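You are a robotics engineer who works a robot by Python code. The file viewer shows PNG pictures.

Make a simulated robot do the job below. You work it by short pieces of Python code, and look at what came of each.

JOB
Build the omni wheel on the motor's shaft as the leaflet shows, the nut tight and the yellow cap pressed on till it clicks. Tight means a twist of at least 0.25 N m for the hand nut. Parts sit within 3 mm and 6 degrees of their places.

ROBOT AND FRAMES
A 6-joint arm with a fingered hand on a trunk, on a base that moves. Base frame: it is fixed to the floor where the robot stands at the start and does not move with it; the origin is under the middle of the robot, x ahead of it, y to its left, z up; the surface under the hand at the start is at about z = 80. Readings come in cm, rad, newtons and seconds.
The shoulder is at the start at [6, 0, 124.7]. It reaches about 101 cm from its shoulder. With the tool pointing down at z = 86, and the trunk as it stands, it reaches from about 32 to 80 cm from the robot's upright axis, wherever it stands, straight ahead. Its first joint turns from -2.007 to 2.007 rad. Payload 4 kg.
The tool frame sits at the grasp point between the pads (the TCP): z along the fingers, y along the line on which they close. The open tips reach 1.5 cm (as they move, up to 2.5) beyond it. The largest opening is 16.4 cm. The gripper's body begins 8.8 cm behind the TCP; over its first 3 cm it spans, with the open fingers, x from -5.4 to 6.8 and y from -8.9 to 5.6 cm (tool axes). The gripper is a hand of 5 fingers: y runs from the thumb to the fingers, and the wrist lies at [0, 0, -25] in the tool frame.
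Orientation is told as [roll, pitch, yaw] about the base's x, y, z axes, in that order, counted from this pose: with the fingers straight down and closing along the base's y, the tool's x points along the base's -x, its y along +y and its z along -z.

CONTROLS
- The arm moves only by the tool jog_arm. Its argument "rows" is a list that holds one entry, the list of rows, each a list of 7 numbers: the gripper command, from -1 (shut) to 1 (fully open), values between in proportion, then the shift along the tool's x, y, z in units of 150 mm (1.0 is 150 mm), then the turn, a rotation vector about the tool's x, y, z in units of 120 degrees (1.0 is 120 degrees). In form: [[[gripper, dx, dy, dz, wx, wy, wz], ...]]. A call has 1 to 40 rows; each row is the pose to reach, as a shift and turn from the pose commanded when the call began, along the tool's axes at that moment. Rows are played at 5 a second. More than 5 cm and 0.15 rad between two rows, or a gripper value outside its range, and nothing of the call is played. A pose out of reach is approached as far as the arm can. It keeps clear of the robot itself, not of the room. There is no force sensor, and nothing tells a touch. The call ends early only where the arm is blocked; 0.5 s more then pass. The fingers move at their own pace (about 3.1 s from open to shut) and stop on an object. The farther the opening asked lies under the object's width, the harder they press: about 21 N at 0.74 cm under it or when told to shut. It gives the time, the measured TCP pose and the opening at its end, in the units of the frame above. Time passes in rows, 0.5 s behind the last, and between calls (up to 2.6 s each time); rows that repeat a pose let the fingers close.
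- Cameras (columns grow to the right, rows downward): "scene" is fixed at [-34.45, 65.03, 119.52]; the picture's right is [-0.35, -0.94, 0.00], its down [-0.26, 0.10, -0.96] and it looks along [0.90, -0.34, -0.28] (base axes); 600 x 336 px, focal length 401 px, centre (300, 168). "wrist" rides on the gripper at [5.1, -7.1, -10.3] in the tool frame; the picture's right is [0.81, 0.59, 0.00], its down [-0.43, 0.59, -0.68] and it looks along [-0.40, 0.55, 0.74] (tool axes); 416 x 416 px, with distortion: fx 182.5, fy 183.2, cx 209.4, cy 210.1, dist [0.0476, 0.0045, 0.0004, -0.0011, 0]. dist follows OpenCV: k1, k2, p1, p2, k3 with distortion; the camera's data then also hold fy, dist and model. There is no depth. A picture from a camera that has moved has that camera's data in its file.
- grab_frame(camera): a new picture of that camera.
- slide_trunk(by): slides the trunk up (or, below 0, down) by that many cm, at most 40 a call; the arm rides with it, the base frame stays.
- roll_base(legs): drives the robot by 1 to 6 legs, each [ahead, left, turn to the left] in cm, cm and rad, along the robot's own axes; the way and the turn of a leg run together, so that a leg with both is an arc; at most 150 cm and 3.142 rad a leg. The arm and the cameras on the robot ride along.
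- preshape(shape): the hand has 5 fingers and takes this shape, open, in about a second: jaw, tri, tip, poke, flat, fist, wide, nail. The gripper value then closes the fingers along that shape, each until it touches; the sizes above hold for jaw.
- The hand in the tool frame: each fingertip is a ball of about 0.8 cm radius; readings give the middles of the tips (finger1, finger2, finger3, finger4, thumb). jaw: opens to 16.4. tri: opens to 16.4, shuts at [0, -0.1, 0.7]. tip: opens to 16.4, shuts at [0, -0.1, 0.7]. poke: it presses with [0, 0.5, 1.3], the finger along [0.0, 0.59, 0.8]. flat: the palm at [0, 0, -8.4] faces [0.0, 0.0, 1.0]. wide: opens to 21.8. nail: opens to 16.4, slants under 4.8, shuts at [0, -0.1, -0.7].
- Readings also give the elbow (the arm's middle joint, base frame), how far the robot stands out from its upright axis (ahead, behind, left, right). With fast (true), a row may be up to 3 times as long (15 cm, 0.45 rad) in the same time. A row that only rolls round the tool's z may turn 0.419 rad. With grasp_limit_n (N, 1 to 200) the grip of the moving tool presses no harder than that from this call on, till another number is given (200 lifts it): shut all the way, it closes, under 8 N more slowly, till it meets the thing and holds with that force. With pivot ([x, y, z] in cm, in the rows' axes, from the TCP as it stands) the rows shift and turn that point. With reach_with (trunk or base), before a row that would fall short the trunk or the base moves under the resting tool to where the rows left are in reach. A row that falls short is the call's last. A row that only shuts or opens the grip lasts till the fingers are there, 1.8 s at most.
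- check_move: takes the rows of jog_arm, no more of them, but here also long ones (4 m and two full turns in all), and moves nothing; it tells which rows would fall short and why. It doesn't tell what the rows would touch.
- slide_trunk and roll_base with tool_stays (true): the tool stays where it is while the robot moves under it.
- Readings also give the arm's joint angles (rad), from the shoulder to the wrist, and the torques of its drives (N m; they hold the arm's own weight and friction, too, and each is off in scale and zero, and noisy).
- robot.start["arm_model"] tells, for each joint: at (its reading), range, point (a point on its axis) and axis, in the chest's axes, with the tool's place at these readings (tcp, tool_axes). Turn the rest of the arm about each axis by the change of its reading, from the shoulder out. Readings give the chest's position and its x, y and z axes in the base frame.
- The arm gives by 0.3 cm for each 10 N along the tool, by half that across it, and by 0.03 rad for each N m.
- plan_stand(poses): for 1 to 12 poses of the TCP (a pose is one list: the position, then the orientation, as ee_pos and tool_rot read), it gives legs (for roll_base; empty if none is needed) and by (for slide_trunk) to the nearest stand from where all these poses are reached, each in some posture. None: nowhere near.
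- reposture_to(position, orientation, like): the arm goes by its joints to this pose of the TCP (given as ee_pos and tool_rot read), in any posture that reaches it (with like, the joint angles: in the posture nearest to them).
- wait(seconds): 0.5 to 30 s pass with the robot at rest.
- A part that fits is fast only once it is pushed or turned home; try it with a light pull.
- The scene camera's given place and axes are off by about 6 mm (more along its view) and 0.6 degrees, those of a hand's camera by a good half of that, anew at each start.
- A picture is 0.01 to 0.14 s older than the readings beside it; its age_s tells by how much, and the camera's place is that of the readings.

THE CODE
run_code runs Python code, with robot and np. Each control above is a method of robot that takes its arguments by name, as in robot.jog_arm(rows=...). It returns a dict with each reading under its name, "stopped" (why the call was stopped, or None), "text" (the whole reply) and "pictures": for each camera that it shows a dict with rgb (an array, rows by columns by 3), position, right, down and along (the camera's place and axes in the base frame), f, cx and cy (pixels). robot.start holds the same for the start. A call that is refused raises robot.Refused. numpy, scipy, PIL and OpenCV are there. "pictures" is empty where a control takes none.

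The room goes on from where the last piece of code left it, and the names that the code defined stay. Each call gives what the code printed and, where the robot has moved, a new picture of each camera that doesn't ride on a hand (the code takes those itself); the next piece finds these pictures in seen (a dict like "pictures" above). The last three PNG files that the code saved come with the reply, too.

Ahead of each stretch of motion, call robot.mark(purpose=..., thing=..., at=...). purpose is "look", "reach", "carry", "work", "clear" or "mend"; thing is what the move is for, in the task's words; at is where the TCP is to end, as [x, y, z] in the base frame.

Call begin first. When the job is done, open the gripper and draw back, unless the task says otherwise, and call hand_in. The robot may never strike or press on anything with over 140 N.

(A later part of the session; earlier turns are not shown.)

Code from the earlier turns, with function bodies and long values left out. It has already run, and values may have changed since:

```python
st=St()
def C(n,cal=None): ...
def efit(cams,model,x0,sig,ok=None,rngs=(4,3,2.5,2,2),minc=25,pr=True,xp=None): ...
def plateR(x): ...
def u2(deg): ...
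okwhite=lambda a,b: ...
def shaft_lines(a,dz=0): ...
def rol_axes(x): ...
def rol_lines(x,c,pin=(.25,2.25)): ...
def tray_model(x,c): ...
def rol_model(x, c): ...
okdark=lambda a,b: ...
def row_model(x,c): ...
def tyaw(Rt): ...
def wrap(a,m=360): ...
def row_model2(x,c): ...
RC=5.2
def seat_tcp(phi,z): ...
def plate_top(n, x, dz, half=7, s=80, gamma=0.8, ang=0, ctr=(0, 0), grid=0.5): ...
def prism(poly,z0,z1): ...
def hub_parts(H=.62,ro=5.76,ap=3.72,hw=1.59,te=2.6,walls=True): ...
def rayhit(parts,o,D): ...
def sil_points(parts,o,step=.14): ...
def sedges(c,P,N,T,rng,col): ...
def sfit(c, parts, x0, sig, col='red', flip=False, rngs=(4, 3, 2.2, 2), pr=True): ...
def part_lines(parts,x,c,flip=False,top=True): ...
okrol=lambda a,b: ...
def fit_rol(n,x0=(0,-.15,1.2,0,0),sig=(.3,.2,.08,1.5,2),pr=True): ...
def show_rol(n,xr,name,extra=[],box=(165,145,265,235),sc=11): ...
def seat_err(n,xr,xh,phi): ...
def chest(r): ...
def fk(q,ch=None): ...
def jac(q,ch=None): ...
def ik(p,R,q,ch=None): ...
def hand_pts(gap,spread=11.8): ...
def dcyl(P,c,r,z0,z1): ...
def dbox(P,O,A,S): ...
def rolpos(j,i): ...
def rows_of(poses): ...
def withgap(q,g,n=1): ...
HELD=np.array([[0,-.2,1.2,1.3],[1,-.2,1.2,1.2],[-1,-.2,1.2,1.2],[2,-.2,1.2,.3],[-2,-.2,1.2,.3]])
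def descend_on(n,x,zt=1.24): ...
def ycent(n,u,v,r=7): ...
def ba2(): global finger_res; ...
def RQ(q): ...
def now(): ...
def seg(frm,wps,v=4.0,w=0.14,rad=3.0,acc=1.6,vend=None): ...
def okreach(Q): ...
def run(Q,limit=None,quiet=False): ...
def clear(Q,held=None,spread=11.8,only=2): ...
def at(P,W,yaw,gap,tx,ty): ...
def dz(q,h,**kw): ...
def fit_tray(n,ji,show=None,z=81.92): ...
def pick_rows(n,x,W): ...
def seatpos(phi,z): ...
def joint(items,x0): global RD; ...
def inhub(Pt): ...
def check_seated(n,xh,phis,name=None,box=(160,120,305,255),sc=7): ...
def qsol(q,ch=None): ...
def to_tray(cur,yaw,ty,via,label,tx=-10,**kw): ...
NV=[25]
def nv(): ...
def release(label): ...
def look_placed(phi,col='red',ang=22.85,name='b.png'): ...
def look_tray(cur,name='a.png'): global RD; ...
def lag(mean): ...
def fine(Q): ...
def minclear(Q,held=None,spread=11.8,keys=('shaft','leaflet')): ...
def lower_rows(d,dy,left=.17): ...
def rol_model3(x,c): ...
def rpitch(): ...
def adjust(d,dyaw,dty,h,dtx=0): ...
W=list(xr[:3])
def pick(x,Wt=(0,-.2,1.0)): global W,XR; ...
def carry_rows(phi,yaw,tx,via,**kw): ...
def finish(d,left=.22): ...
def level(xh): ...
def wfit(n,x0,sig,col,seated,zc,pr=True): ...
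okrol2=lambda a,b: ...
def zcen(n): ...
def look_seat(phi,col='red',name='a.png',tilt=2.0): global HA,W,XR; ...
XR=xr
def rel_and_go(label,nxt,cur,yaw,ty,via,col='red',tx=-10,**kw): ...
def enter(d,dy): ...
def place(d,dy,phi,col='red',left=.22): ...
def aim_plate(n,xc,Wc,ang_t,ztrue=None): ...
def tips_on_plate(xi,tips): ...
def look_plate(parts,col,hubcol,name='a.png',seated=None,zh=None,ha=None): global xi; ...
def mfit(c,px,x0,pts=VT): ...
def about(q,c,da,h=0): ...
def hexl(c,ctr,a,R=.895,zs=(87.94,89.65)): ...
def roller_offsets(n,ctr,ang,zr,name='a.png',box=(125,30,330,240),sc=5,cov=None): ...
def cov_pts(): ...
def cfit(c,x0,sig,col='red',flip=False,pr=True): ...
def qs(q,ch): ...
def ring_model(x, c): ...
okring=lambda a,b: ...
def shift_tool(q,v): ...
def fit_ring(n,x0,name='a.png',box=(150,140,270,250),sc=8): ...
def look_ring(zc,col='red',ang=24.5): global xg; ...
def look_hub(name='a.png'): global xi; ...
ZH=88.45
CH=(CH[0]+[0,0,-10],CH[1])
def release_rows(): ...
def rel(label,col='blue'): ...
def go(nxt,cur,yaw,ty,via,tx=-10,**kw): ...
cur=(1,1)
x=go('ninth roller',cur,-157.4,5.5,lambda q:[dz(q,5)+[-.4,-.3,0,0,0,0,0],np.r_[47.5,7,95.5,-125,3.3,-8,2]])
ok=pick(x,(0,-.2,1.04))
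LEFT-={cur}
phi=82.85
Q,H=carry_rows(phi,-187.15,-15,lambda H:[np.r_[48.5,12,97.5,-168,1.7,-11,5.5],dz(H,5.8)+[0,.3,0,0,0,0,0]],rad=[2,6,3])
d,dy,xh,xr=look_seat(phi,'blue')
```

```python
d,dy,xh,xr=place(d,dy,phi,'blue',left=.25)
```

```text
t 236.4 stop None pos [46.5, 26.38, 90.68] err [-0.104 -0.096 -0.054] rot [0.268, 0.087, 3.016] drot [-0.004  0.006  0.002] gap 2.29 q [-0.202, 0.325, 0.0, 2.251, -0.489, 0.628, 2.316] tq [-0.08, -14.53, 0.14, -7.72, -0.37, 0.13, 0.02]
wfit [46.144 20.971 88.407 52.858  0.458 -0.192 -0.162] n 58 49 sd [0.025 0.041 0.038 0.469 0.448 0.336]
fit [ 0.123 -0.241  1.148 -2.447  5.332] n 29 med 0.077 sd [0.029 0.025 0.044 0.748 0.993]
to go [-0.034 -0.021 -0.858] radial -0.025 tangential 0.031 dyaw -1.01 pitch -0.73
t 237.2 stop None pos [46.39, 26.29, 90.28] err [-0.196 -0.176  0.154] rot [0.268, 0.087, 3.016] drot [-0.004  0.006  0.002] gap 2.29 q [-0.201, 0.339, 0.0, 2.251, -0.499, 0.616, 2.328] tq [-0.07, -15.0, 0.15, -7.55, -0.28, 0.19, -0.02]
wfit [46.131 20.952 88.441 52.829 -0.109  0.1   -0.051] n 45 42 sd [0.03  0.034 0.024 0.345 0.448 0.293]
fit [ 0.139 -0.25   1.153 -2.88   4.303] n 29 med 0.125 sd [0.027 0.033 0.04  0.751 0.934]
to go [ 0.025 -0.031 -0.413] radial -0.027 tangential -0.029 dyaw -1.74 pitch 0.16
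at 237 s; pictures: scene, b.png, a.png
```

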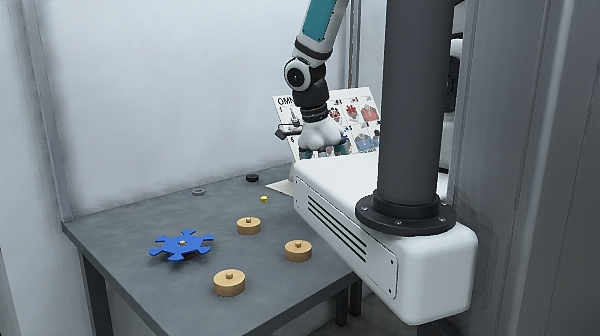

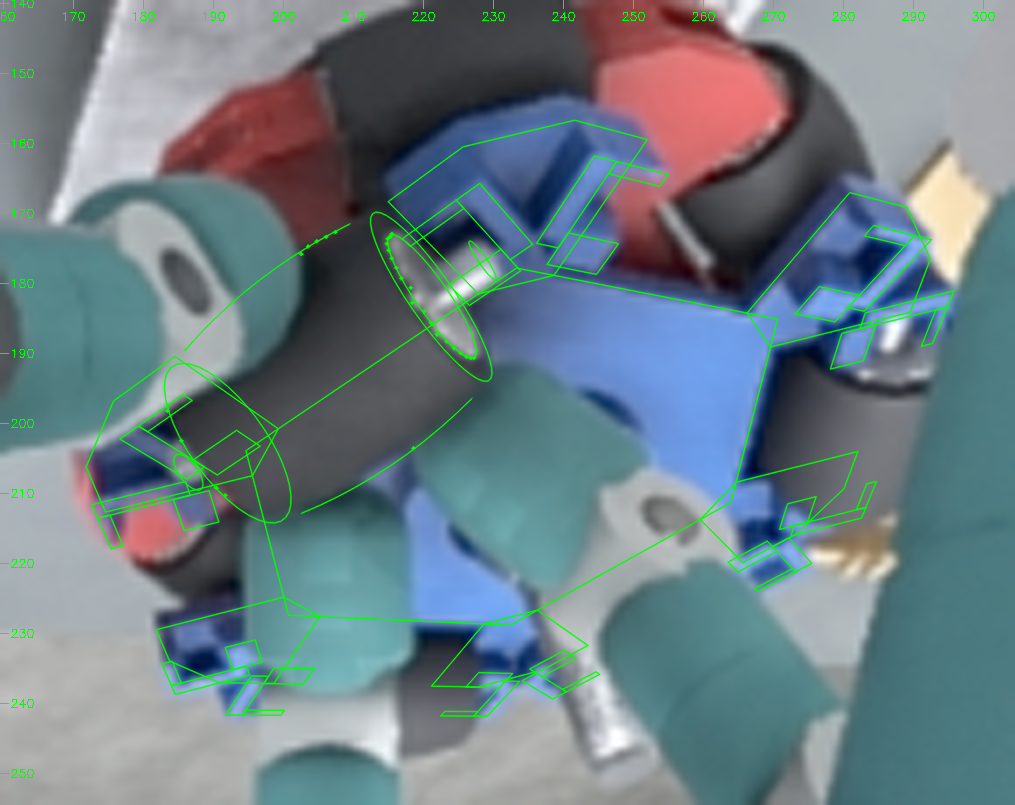

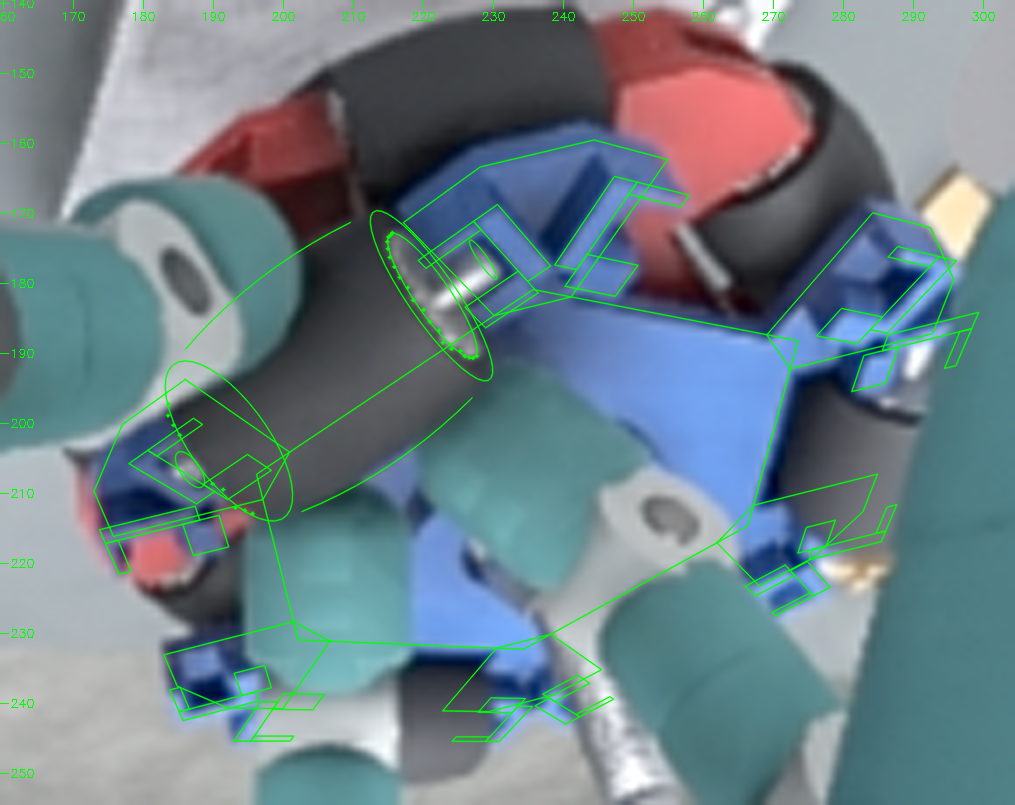

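```python
def release_rows():
    q=now(); h=max(0,-d[2]-.27) if level(xh) else 0
    return np.array(([dz(q,-h)] if h>.08 else [])+[dz(q,-h+.03,gap=3.3),dz(q,.3,gap=3.3)])
def seat_ok(n,xh,ph):
    ph=ph+wrap(xh[3]+30-ph,60); S=xh[:3]+plateR(np.r_[xh[:3],0,xh[4:6]])@np.r_[RC*u2(ph),.3]
    x=efit([C(n)],rol_model3,[*S,ph+90,0],[.3,.3,.1,3,3],okrol,rngs=(3.5,2.5,2,1.6),pr=False); d_=x[:3]-S
    return np.linalg.norm(d_[:2])<.17 and d_[2]<.2 and abs(x[4])<2.5 and level(xh)
xh=rel('ninth roller'); assert seat_ok('w%d'%NV[0],xh,phi)
cur=(1,2)
x=go('tenth roller',cur,-157.4,5.5,lambda q:[dz(q,6.8)+[0,.5,0,0,0,0,0],np.r_[48.5,11,97.3,-167,3.3,-11,5.5]])
```

```text
wfit [46.27  21.006 88.481 52.246 -0.197  0.244 -0.029] n 61 87 sd [0.017 0.029 0.021 0.145 0.231 0.176]
seat 82: radial 0.06 tang 0.06 up 0.18 yaw -1.2 pitch 2.0 n 37
shaft [1.3, 1.8, 3.2, 2.9, 2.0, 3.3, 5.4, 7.4, 9.9, 12.5, 13.9, 13.9, 13.6, 13.5]
wheel [0.1, 1.7, 4.6, 5.1, 5.1, 5.1, 4.8, 5.3, 6.6, 8.4, 10.5, 10.2, 9.4, 9.2]
rows [25.5, 26.5, 27.7, 24.8, 21.8, 19.1, 16.2, 13.0, 10.0, 7.4, 5.1, 2.7, 1.4, 0.9]
{'shaft': 1.32, 'leaflet': 1.69} 14 min q6 0.45
t 242.9 stop None pos [56.65, -1.31, 85.88] err [-0.012 -0.102  0.205] rot [0.177, 0.091, -2.727] drot [-0.003  0.003  0.003] gap 3.27 q [0.463, 0.656, 0.0, 1.836, -0.099, 0.457, 0.787] tq [0.03, -20.83, 0.17, -8.79, -0.2, -0.23, 0.0]
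fit [56.662 -1.464 81.86  22.177  0.   ] n 60 med 0.12 sd [0.008 0.007 0.002 0.363 0.01 ]
vs nominal [ 0.02  -0.114 -0.   ] in tool [-0.518 -0.759  3.893]
at 243 s; pictures: scene, b.png, a.png
```

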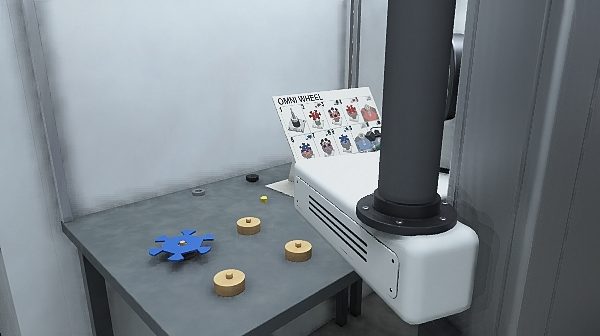

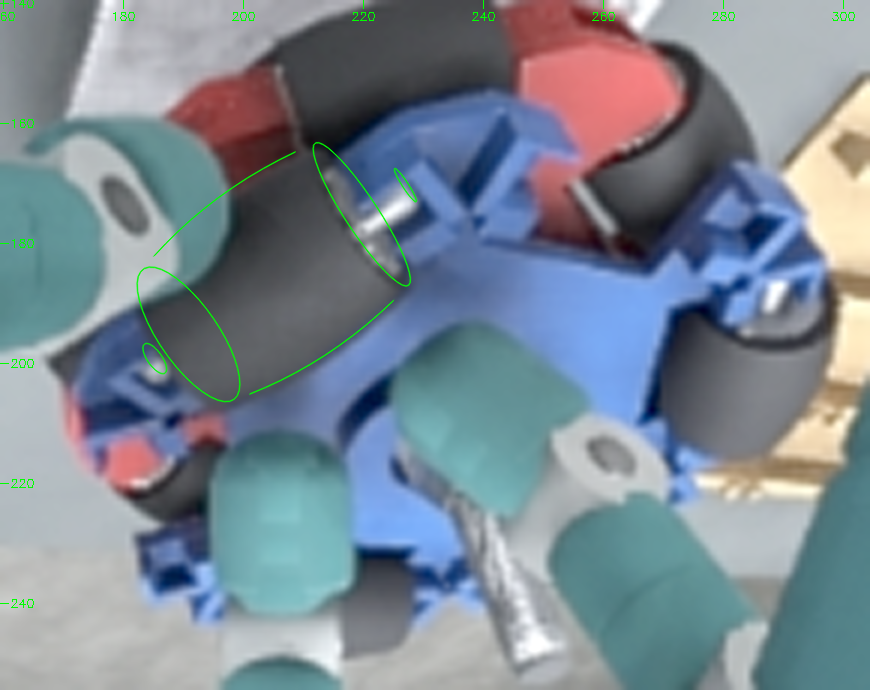

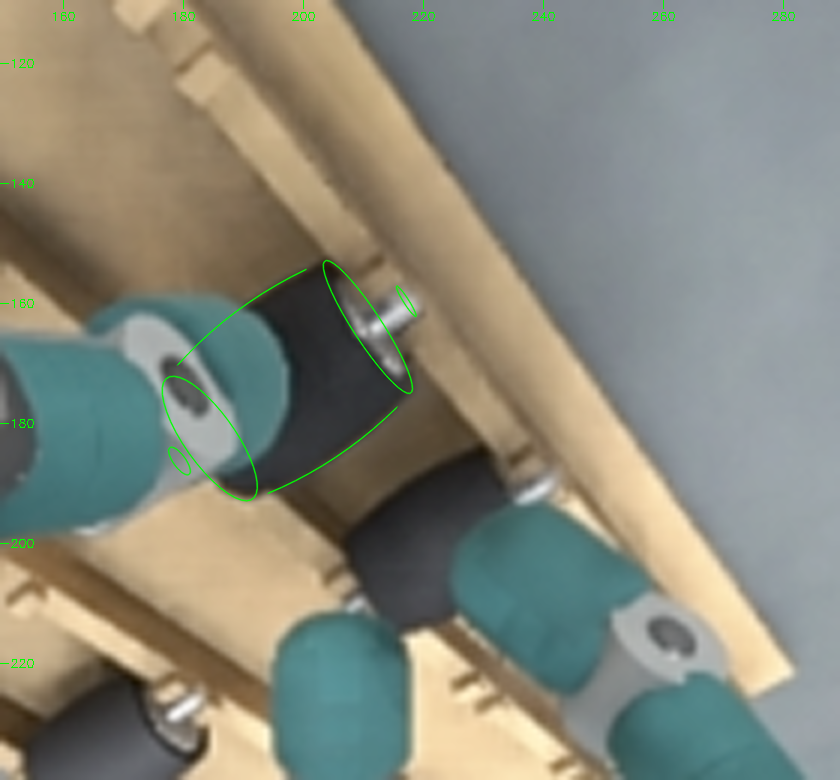

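```python
ok=pick(x,(-.04,-.2,1.02)); print(ok,XR); show_rol('w%d'%NV[0],np.r_[XR],'c.png')
assert ok
LEFT-={cur}; phi=22.85
Q,H=carry_rows(phi,-247.4,-14,lambda H:[np.r_[51,11,97,-210,1.7,-11,5.5],dz(H,5)+[0,-.3,0,0,0,0,0]],rad=[2,6,3])
clear(Q,HELD,10.3,only=1.2)
robot.mark(purpose='carry',thing='tenth roller',at=list(dz(H,-1.7)[:3]))
r=run(Q)
d,dy,xh,xr=look_seat(phi,'blue')
```

```text
target [  56.556   -1.267   82.717 -157.701    3.3    -10.       5.5  ]
t 245.7 stop None pos [56.53, -1.48, 82.86] err [-0.026 -0.213  0.143] rot [0.175, 0.087, -2.736] drot [-0.003  0.007 -0.   ] gap 2.33 q [0.464, 0.716, 0.0, 1.827, -0.117, 0.41, 0.812] tq [-0.66, -19.73, 0.03, -8.83, -0.07, -0.47, 0.03]
fit [ 0.008 -0.252  0.996 -1.026  4.971] n 34 med 0.143 sd [0.037 0.037 0.055 0.787 0.908]
True [ 0.008 -0.292  1.046 -1.026  4.971]
{'shaft': 0.46, 'leaflet': 0.95} 20 min q6 0.41
Traceback (most recent call last):
  File "code141", line 4, in <module>
    Q,H=carry_rows(phi,-247.4,-14,lambda H:[np.r_[51,11,97,-210,1.7,-11,5.5],dz(H,5)+[0,-.3,0,0,0,0,0]],rad=[2,6,3])
        ~~~~~~~~~~^^^^^^^^^^^^^^^^^^^^^^^^^^^^^^^^^^^^^^^^^^^^^^^^^^^^^^^^^^^^^^^^^^^^^^^^^^^^^^^^^^^^^^^^^^^^^^^^^^
  File "code72", line 11, in carry_rows
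    mc=minclear(Q,HELD,10.3); print(mc,len(Q),'min q6 %.2f'%min(qsol(a)[4] for a in Q)); assert mc['shaft']>.6 and mc['leaflet']>.3
                                                                                                ^^^^^^^^^^^^^^^^^^^^^^^^^^^^^^^^^^^
AssertionError
at 246 s; pictures: scene, c.png
```

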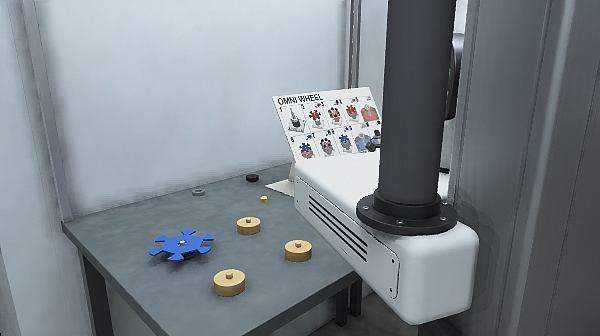

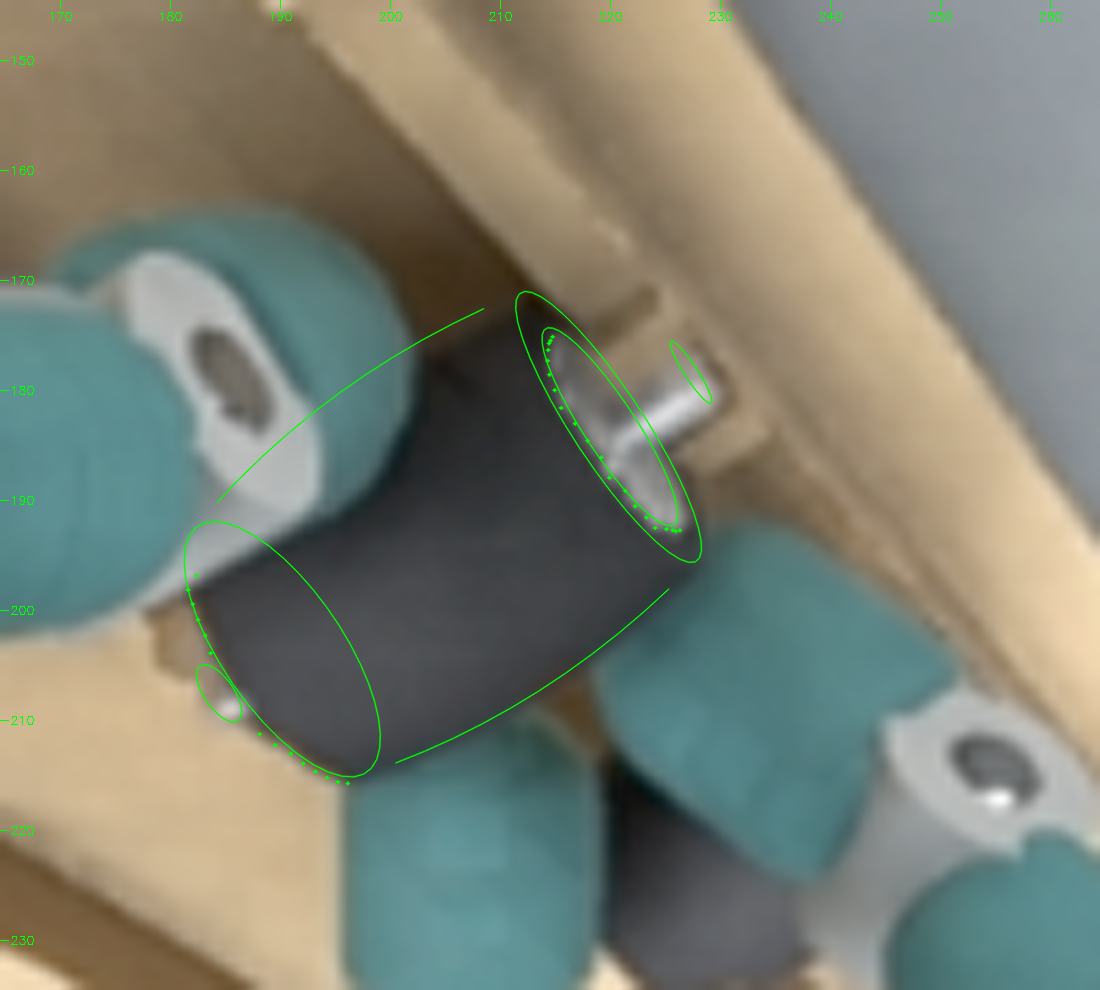

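```python
H=at(seatpos(phi,ZH+2.1),W,-247.6,1.7,-14,5.2); q=now()
for v1,v2 in ((np.r_[51.5,11,97.5,-210,1.7,-11,5.5],dz(H,6)+[.3,.2,0,0,0,0,0]),(np.r_[51.5,9,98,-205,1.7,-11,5.5],dz(H,6.5)+[.3,.2,0,0,0,0,0])):
    Q=seg(q,[dz(q,5),v1,v2,H],rad=[2,6,2.5],v=3.5,acc=.9,vend=.6); Q=np.r_[Q,Q[-1:]]
    print(minclear(Q,HELD,10.3),len(Q)); clear(Q,HELD,10.3,only=2); print(qs(H,CH))
```

```text
{'shaft': 0.93, 'leaflet': 0.96} 20
shaft [13.4, 13.4, 13.7, 13.6, 13.4, 11.6, 8.5, 5.8, 3.2, 1.1, 1.4, 3.6, 3.7, 3.8, 3.3, 2.3, 1.7, 1.5, 1.5, 1.5]
wheel [8.3, 8.8, 9.8, 9.7, 8.4, 6.4, 3.8, 2.4, 3.1, 3.9, 4.4, 4.6, 4.9, 5.0, 3.6, 1.6, 0.2, -0.7, -1.0, -1.0]
leaflet [1.0, 1.7, 2.8, 3.6, 4.1, 4.9, 5.8, 6.7, 7.6, 8.3, 8.7, 9.0, 8.4, 7.8, 6.8, 5.9, 5.2, 4.9, 4.7, 4.7]
rows [0.7, 1.3, 3.1, 5.8, 8.2, 10.5, 12.8, 15.1, 17.3, 18.7, 19.6, 20.5, 21.5, 22.6, 22.6, 21.6, 20.9, 20.5, 20.4, 20.4]
table [0.3, 1.8, 4.1, 6.1, 7.6, 9.0, 10.4, 11.8, 12.9, 13.7, 14.2, 14.4, 14.5, 14.4, 13.1, 11.0, 9.6, 8.8, 8.5, 8.5]
[-0.053  0.501  1.929 -0.209  0.924  2.937]
{'shaft': 1.5, 'leaflet': 0.96} 20
shaft [13.4, 13.4, 13.7, 13.7, 13.5, 11.9, 9.1, 6.5, 3.9, 1.9, 2.0, 4.0, 4.0, 4.1, 3.4, 2.3, 1.7, 1.5, 1.5, 1.5]
wheel [8.3, 8.8, 9.9, 9.8, 8.6, 6.8, 4.7, 3.5, 4.1, 4.8, 5.1, 5.1, 5.4, 5.4, 3.7, 1.6, 0.2, -0.7, -1.0, -1.0]
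leaflet [1.0, 1.7, 2.8, 3.8, 4.6, 5.6, 6.7, 7.7, 8.5, 9.0, 9.3, 9.3, 8.6, 7.9, 6.8, 5.9, 5.3, 4.9, 4.7, 4.7]
rows [0.7, 1.4, 3.1, 5.9, 8.4, 10.8, 13.2, 15.6, 17.7, 19.0, 19.9, 20.9, 21.9, 23.0, 22.7, 21.6, 20.9, 20.5, 20.4, 20.4]
table [0.3, 1.8, 4.1, 6.4, 8.1, 9.8, 11.4, 12.8, 13.9, 14.6, 14.9, 14.9, 15.0, 14.9, 13.1, 11.1, 9.6, 8.8, 8.5, 8.5]
[-0.053  0.501  1.929 -0.209  0.924  2.937]
at 246 s; pictures: none, as the robot has not moved
```

```python
robot.mark(purpose='carry',thing='tenth roller',at=list(dz(H,-1.7)[:3]))
r=run(Q)
d,dy,xh,xr=look_seat(phi,'blue')
```

```text
t 250.6 stop None pos [50.93, 23.19, 91.68] err [-0.073 -0.152  0.049] rot [0.249, 0.09, 1.983] drot [-0.003  0.003 -0.001] gap 2.28 q [-0.051, 0.49, 0.0, 1.937, -0.213, 0.927, 2.936] tq [0.56, -17.78, 0.1, -9.08, -0.26, 0.35, -0.06]
wfit [46.183 21.019 88.511 52.307  0.094 -0.009 -0.124] n 66 117 sd [0.024 0.011 0.019 0.154 0.188 0.251]
fit [-0.017 -0.215  1.041 -1.25   5.261] n 30 med 0.076 sd [0.026 0.023 0.041 0.651 0.851]
to go [ 0.087  0.    -2.021] radial 0.081 tangential -0.033 dyaw -1.33 pitch -0.16
at 251 s; pictures: scene, a.png
```

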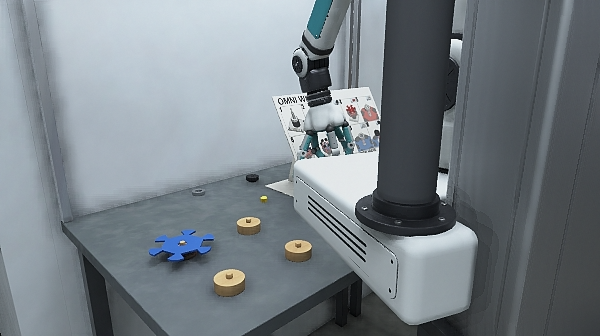

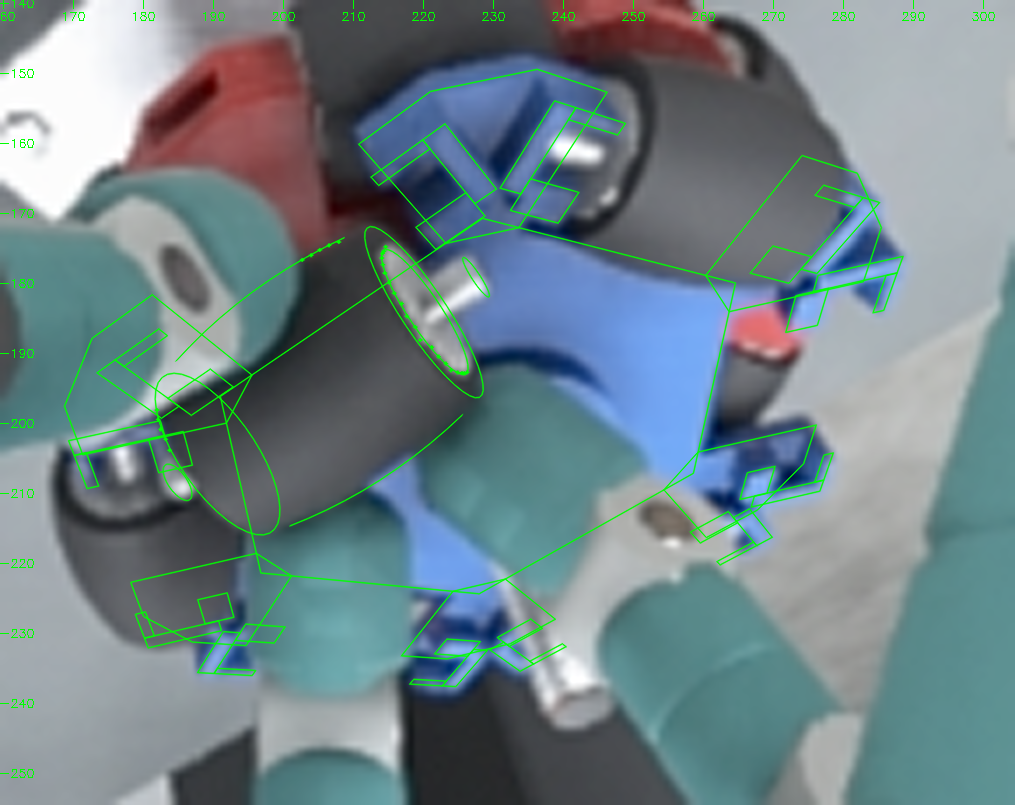

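```python
d,dy,xh,xr=place(d,dy,phi,'blue',left=.25)
```

```text
t 251.9 stop None pos [51.07, 23.17, 90.83] err [-0.012 -0.178  0.12 ] rot [0.251, 0.092, 1.966] drot [-0.006  0.004  0.005] gap 2.29 q [-0.049, 0.513, 0.0, 1.929, -0.211, 0.915, 2.955] tq [0.25, -17.82, 0.29, -9.02, -0.25, 0.31, -0.02]
wfit [46.086 20.931 88.551 52.383  0.058 -0.331  0.047] n 65 95 sd [0.025 0.01  0.019 0.15  0.215 0.287]
fit [-0.011 -0.313  1.012 -1.034  5.575] n 27 med 0.078 sd [0.029 0.033 0.049 0.758 1.076]
to go [-0.174 -0.049 -1.098] radial -0.180 tangential 0.021 dyaw 0.07 pitch -0.34
t 253.0 stop None pos [50.81, 23.31, 90.02] err [-0.185 -0.013  0.158] rot [0.251, 0.092, 1.966] drot [-0.006  0.004  0.005] gap 2.29 q [-0.049, 0.531, 0.0, 1.93, -0.215, 0.897, 2.958] tq [0.65, -18.15, 0.23, -8.8, -0.26, 0.33, -0.06]
wfit [46.234 20.976 88.478 52.392  0.185  0.122 -0.156] n 71 109 sd [0.024 0.01  0.017 0.144 0.176 0.247]
fit [ 0.016 -0.299  1.008 -1.816  4.747] n 27 med 0.088 sd [0.028 0.03  0.038 0.6   1.004]
to go [-0.128  0.007 -0.28 ] radial -0.116 tangential 0.055 dyaw -0.94 pitch 0.18
at 253 s; pictures: scene, b.png, a.png
```

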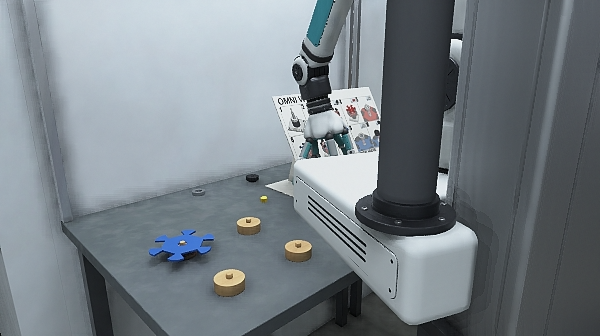

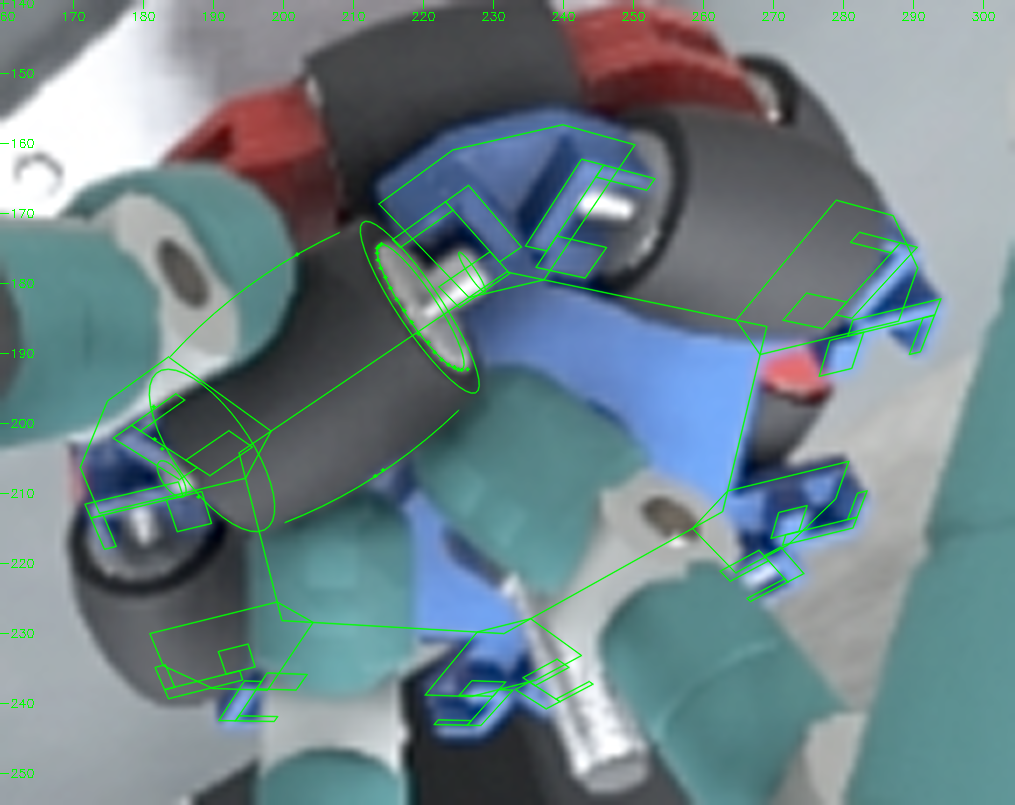

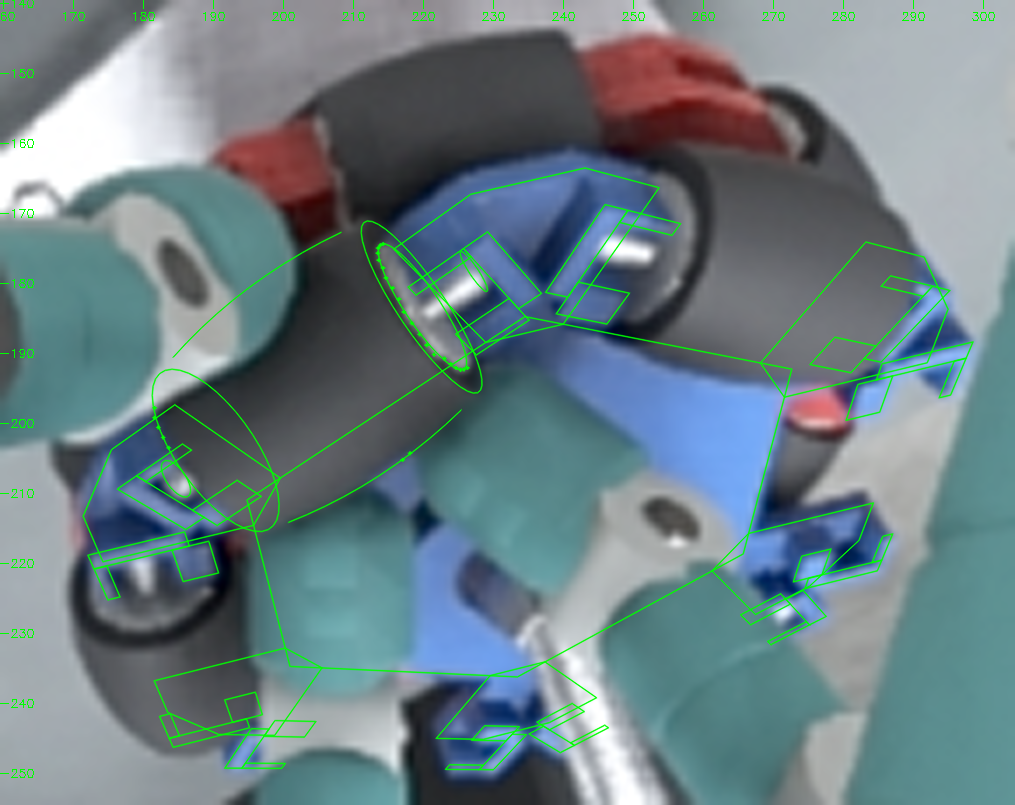

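```python
xh=rel('tenth roller'); assert seat_ok('w%d'%NV[0],xh,phi)
cur=(0,3)
x=go('eleventh roller',cur,-157.4,0,lambda q:[dz(q,7)+[.4,.2,0,0,0,0,0],np.r_[50.5,6,97.3,-197,3.3,-11,3]])
```

```text
wfit [46.124 20.964 88.583 52.805  0.194  0.247 -0.054] n 72 97 sd [0.023 0.01  0.017 0.145 0.179 0.253]
seat 23: radial 0.07 tang -0.09 up 0.17 yaw 0.2 pitch -0.4 n 30
shaft [1.2, 1.6, 3.0, 3.2, 3.9, 4.4, 3.0, 3.7, 6.1, 9.2, 12.3, 14.1, 15.9, 16.7, 17.6, 17.6, 17.4, 17.4]
wheel [-0.2, 1.3, 4.3, 5.1, 5.1, 5.2, 5.6, 5.9, 5.8, 6.6, 8.8, 10.3, 11.8, 13.7, 14.0, 13.3, 12.7, 12.6]
rows [19.8, 20.8, 22.5, 22.0, 21.1, 20.3, 19.6, 18.9, 17.3, 15.5, 13.5, 11.2, 8.9, 7.2, 4.9, 2.7, 1.3, 0.9]
{'shaft': 1.21, 'leaflet': 4.47} 18 min q6 0.51
t 259.4 stop None pos [51.08, -8.6, 85.82] err [-0.052 -0.108  0.14 ] rot [0.171, -0.002, -2.753] drot [ 0.003  0.003 -0.006] gap 3.25 q [0.602, 0.661, 0.0, 1.82, -0.187, 0.522, 0.735] tq [-0.05, -20.92, 0.29, -8.55, -0.26, -0.15, 0.02]
fit [51.188 -8.807 81.86  22.796 -0.   ] n 65 med 0.083 sd [0.008 0.006 0.002 0.333 0.01 ]
vs nominal [ 0.165 -0.137  0.   ] in tool [-0.177 -0.698  3.995]
at 259 s; pictures: scene, b.png, a.png
```

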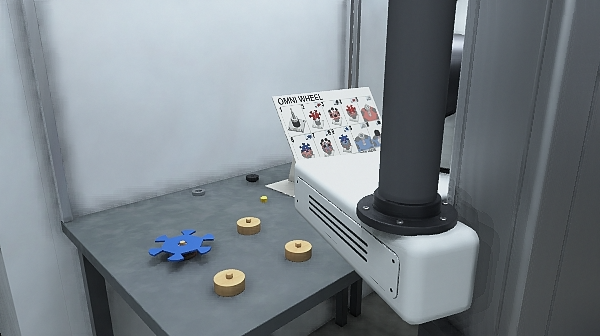

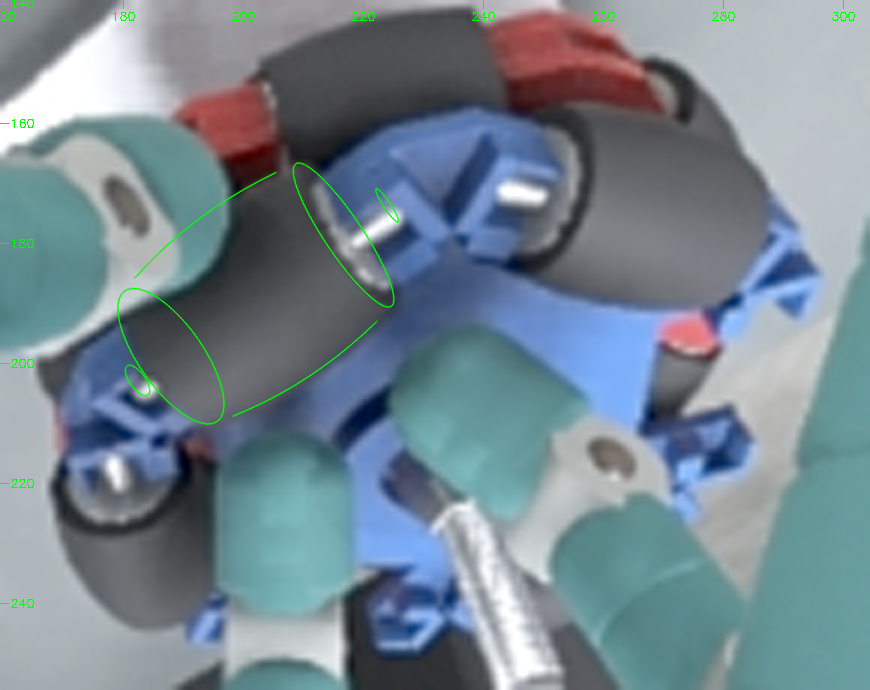

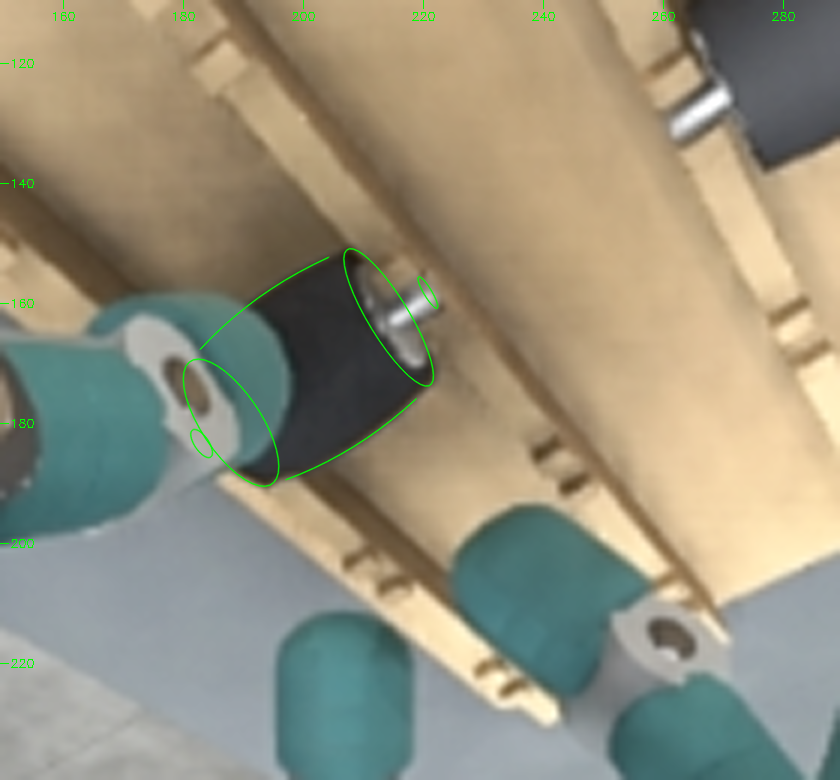

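```python
ok=pick(x,(-.02,-.2,1.02)); print(ok,XR); show_rol('w%d'%NV[0],np.r_[XR],'c.png')
assert ok
LEFT-={cur}; phi=142.85
def carry2(phi,yaw,tx,v1,h2,ty=None):
    H=at(seatpos(phi,ZH+2.1),W,yaw,1.7,tx,st.ty if ty is None else ty); q=now()
    for up_ in (0,.6,1.2,1.8,2.4):
        Q=seg(q,[dz(q,5),dz(v1,up_),dz(H,h2+up_),H],rad=[2,6,2.8],v=3.5,acc=.9,vend=.6); Q=np.r_[Q,Q[-1:]]
        mc=minclear(Q,HELD,10.3)
        if mc['shaft']>1.05: break
    print(up_,mc,len(Q),'min q6 %.2f max elbow %.2f'%(min(qs(a,CH)[4] for a in Q),max(qs(a,CH)[2] for a in Q))); assert mc['shaft']>.8 and mc['leaflet']>.3
    okreach(Q); return Q,H
Q,H=carry2(phi,-127.5,-13.5,np.r_[44,9,96,-142,1.7,-10,0],4.5)
robot.mark(purpose='carry',thing='eleventh roller',at=list(dz(H,-1.7)[:3]))
r=run(Q)
d,dy,xh,xr=look_seat(phi,'blue')
```

```text
target [  51.1     -8.581   82.664 -157.229    3.3    -10.       0.   ]
t 262.1 stop None pos [50.98, -8.75, 82.97] err [-0.12  -0.169  0.306] rot [0.17, 0.0, -2.745] drot [ 0.004  0.002 -0.001] gap 2.27 q [0.606, 0.723, 0.0, 1.81, -0.199, 0.473, 0.738] tq [1.27, -20.69, 0.1, -7.99, -0.33, -0.27, -0.07]
fit [ 0.005 -0.286  0.945  0.439  0.603] n 36 med 0.086 sd [0.042 0.045 0.061 0.603 0.882]
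True [ 0.005 -0.326  0.995  0.439  0.603]
0 {'shaft': 1.27, 'leaflet': 7.6} 19 min q6 0.37 max elbow 2.50
t 266.7 stop None pos [42.03, 24.03, 91.56] err [-0.17  -0.295 -0.034] rot [0.236, 0.001, -2.23] drot [ 0.001 -0.001 -0.005] gap 2.22 q [-0.079, 0.12, 0.0, 2.505, -0.44, 0.372, 1.136] tq [0.52, -10.16, 0.05, -7.35, -0.22, -0.17, -0.06]
wfit [46.275 20.936 88.493 53.391 -0.329  0.063  0.049] n 72 161 sd [0.02  0.022 0.02  0.169 0.262 0.208]
fit [ 0.029 -0.226  1.006 -1.533 -0.29 ] n 27 med 0.123 sd [0.029 0.026 0.043 0.689 0.858]
to go [-0.24  -0.004 -1.936] radial 0.190 tangential 0.146 dyaw -0.62 pitch -0.13
at 267 s; pictures: scene, c.png, a.png
```

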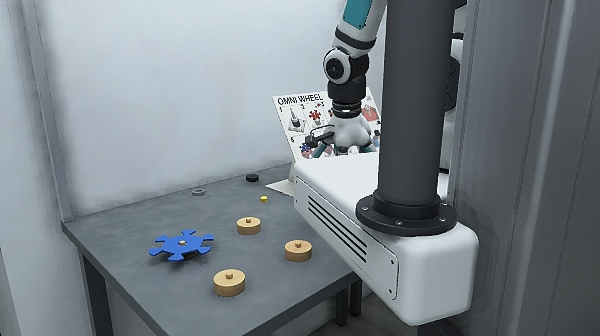

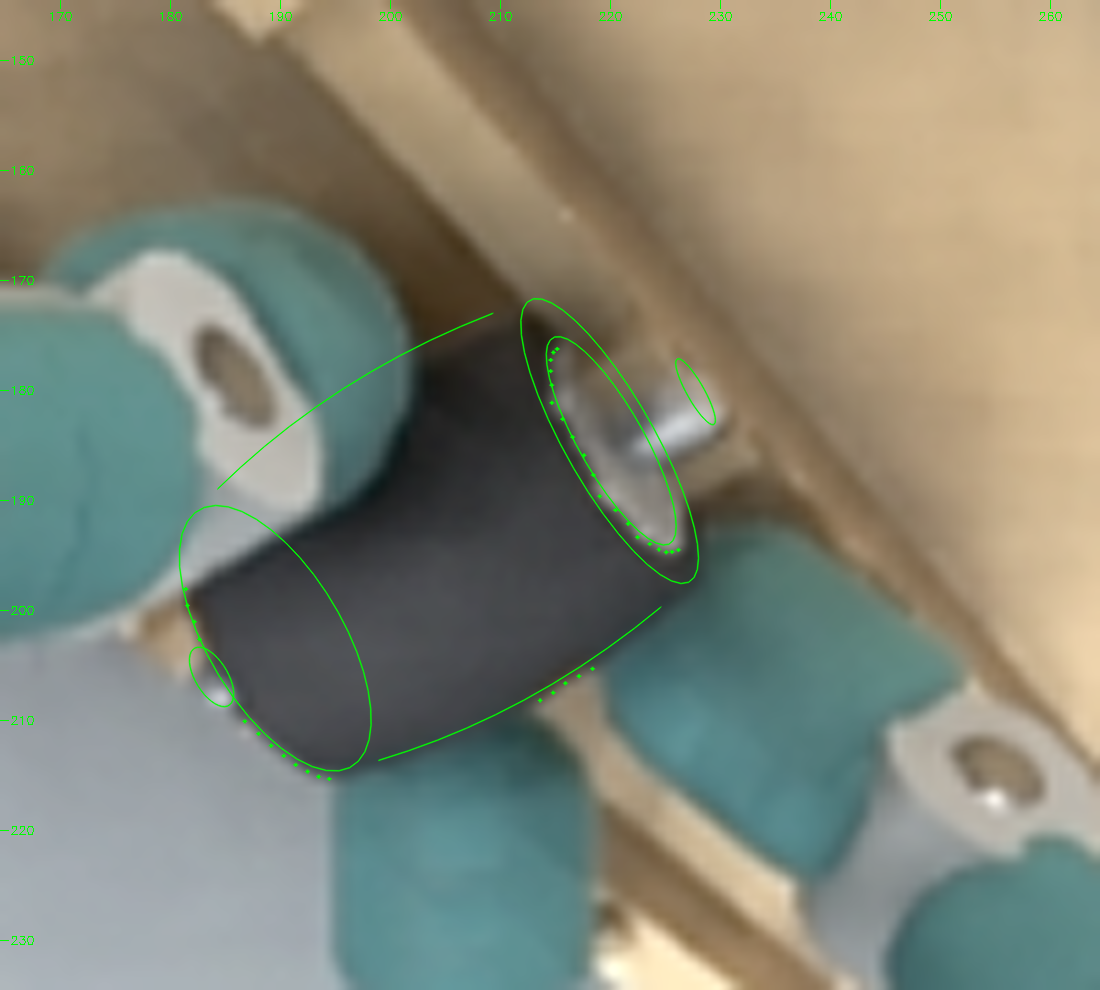

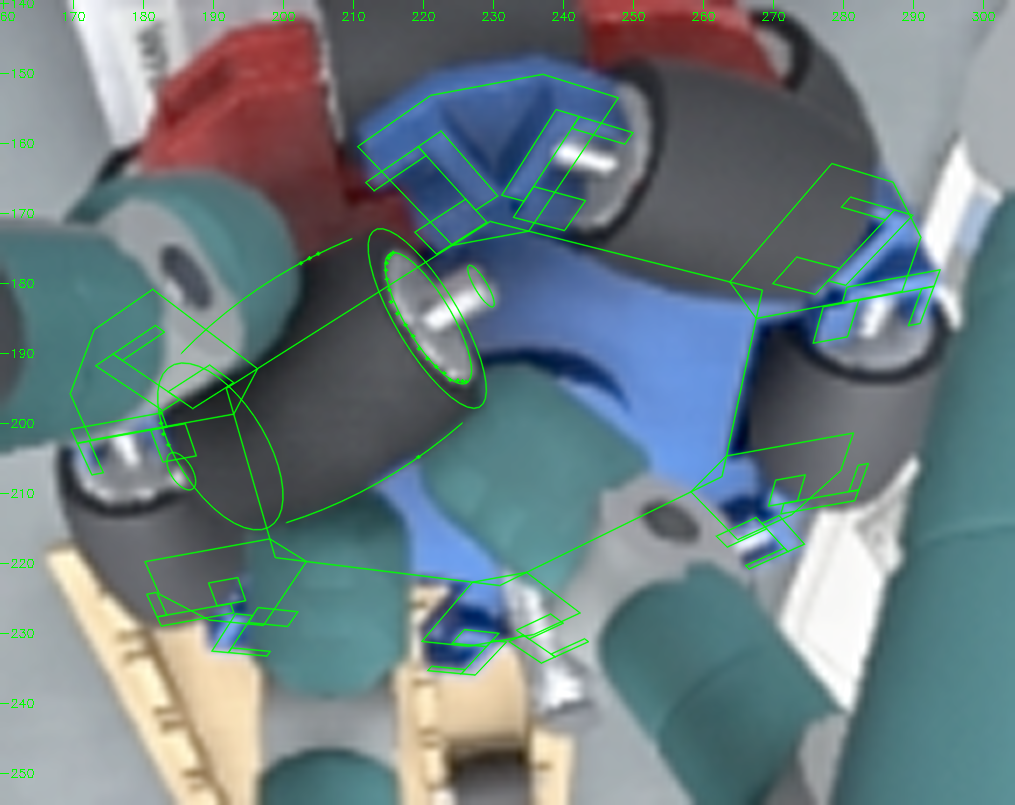

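```python
d,dy,xh,xr=place(d,dy,phi,'blue',left=.27)
```

```text
t 268.2 stop None pos [41.88, 24.13, 90.89] err [-0.153 -0.166  0.132] rot [0.236, 0.001, -2.237] drot [ 0.001 -0.001  0.001] gap 2.22 q [-0.084, 0.145, 0.0, 2.508, -0.476, 0.353, 1.189] tq [0.73, -10.46, 0.19, -7.74, -0.23, -0.15, 0.02]
wfit [46.323 20.932 88.477 53.252 -0.27  -0.16   0.136] n 62 143 sd [0.016 0.02  0.019 0.168 0.236 0.216]
fit [ 0.016 -0.243  0.997 -1.113  0.414] n 28 med 0.146 sd [0.036 0.038 0.046 0.691 1.067]
to go [-0.023 -0.083 -1.156] radial -0.031 tangential 0.080 dyaw 0.34 pitch -0.66
t 269.2 stop None pos [41.96, 24.14, 89.93] err [-0.061 -0.114  0.058] rot [0.236, 0.001, -2.237] drot [ 0.001 -0.001  0.001] gap 2.22 q [-0.082, 0.171, 0.0, 2.508, -0.511, 0.328, 1.222] tq [0.8, -10.58, 0.0, -7.84, -0.2, -0.09, -0.07]
wfit [46.283 20.985 88.515 53.206 -0.381 -0.265  0.083] n 41 137 sd [0.015 0.026 0.022 0.172 0.246 0.229]
fit [-0.005 -0.232  0.995 -1.216 -0.708] n 30 med 0.071 sd [0.028 0.029 0.038 0.544 0.861]
to go [-0.002 -0.011 -0.355] radial -0.005 tangential 0.010 dyaw -0.12 pitch 0.40
at 269 s; pictures: scene, b.png, a.png
```

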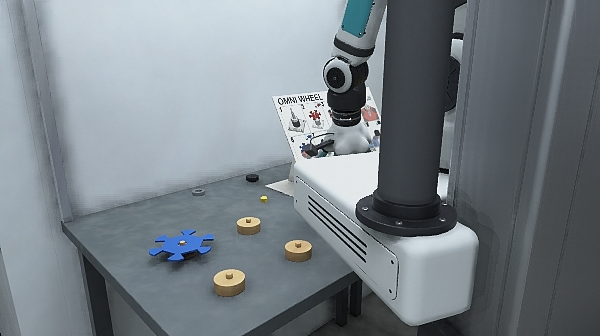

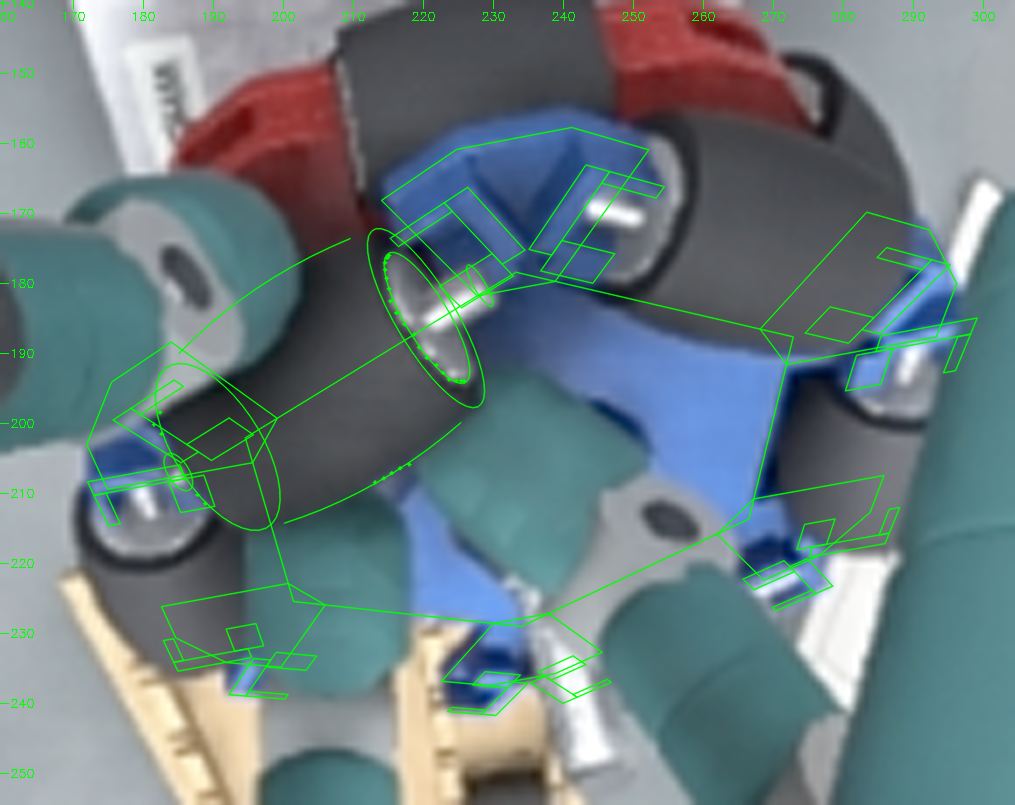

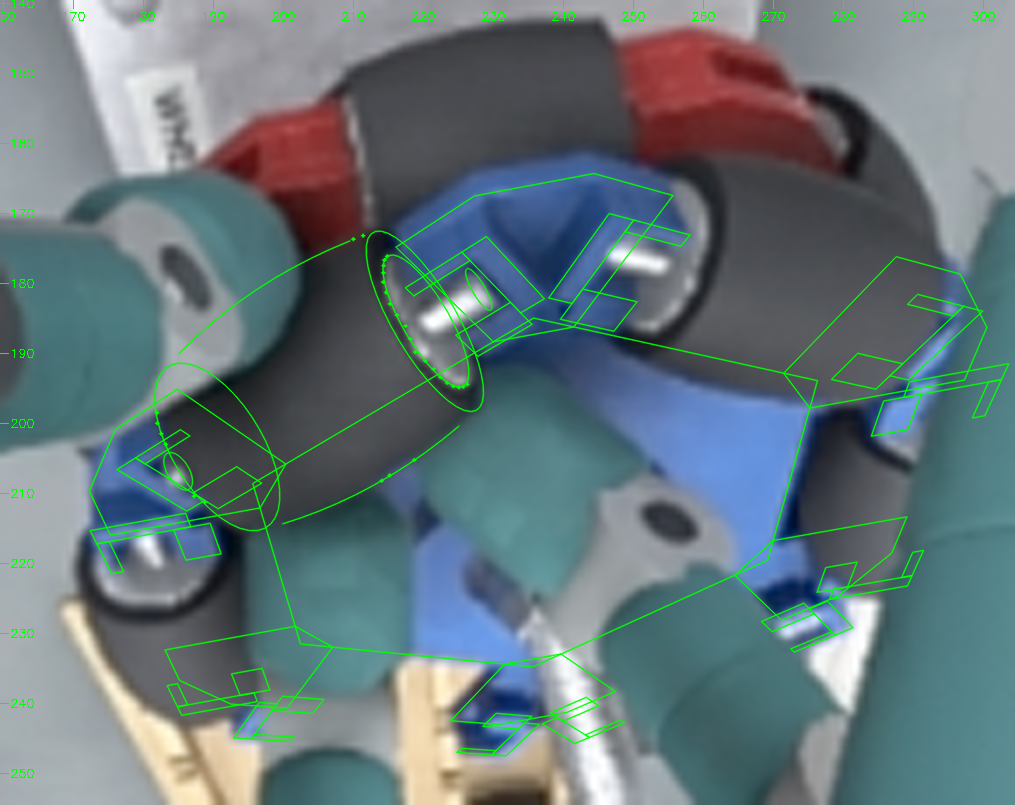

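```python
xh=rel('eleventh roller'); assert seat_ok('w%d'%NV[0],xh,phi)
cur=(1,3)
x=go('twelfth roller',cur,22.6,-5.5,lambda q:[dz(q,6.3)+[-.3,.2,0,0,0,0,0],np.r_[48,7,97.3,-45,3.3,-7,-2]],w=.15)
```

```text
wfit [46.14  20.936 88.412 52.894 -0.103 -0.146  0.189] n 71 169 sd [0.015 0.019 0.017 0.122 0.208 0.16 ]
seat 143: radial 0.10 tang -0.02 up 0.16 yaw -0.5 pitch -0.2 n 35
shaft [1.4, 1.6, 2.6, 2.4, 2.3, 2.5, 3.2, 4.2, 5.4, 6.7, 7.9, 9.1, 10.4, 11.7, 12.9, 14.5, 16.2, 18.3, 20.4, 22.5, 23.5, 23.5, 23.5]
wheel [-0.0, 1.5, 4.0, 4.5, 4.6, 4.7, 4.8, 5.0, 5.6, 5.9, 6.4, 7.0, 7.7, 8.5, 9.4, 10.6, 12.1, 13.7, 15.6, 17.3, 18.0, 17.9, 17.9]
rows [29.5, 30.4, 30.8, 29.3, 27.7, 25.7, 23.1, 20.8, 18.7, 17.1, 15.6, 14.5, 13.5, 12.8, 12.0, 10.7, 8.8, 7.2, 6.1, 4.8, 2.7, 1.3, 0.8]
{'shaft': 1.38, 'leaflet': 1.69} 23 min q6 0.36
t 276.6 stop None pos [58.27, -5.6, 85.86] err [-0.141 -0.189  0.185] rot [0.176, -0.091, 0.377] drot [-0.001  0.004 -0.001] gap 3.39 q [0.602, 0.876, 0.0, 1.415, 0.215, 0.953, -2.691] tq [0.15, -24.36, 0.28, -9.45, 0.06, 0.13, -0.02]
fit [58.377 -5.626 81.86  22.584 -0.   ] n 52 med 0.117 sd [0.008 0.007 0.002 0.34  0.01 ]
vs nominal [-0.032 -0.03  -0.   ] in tool [ 0.25  -0.856  3.943]
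at 277 s; pictures: scene, b.png, a.png
```

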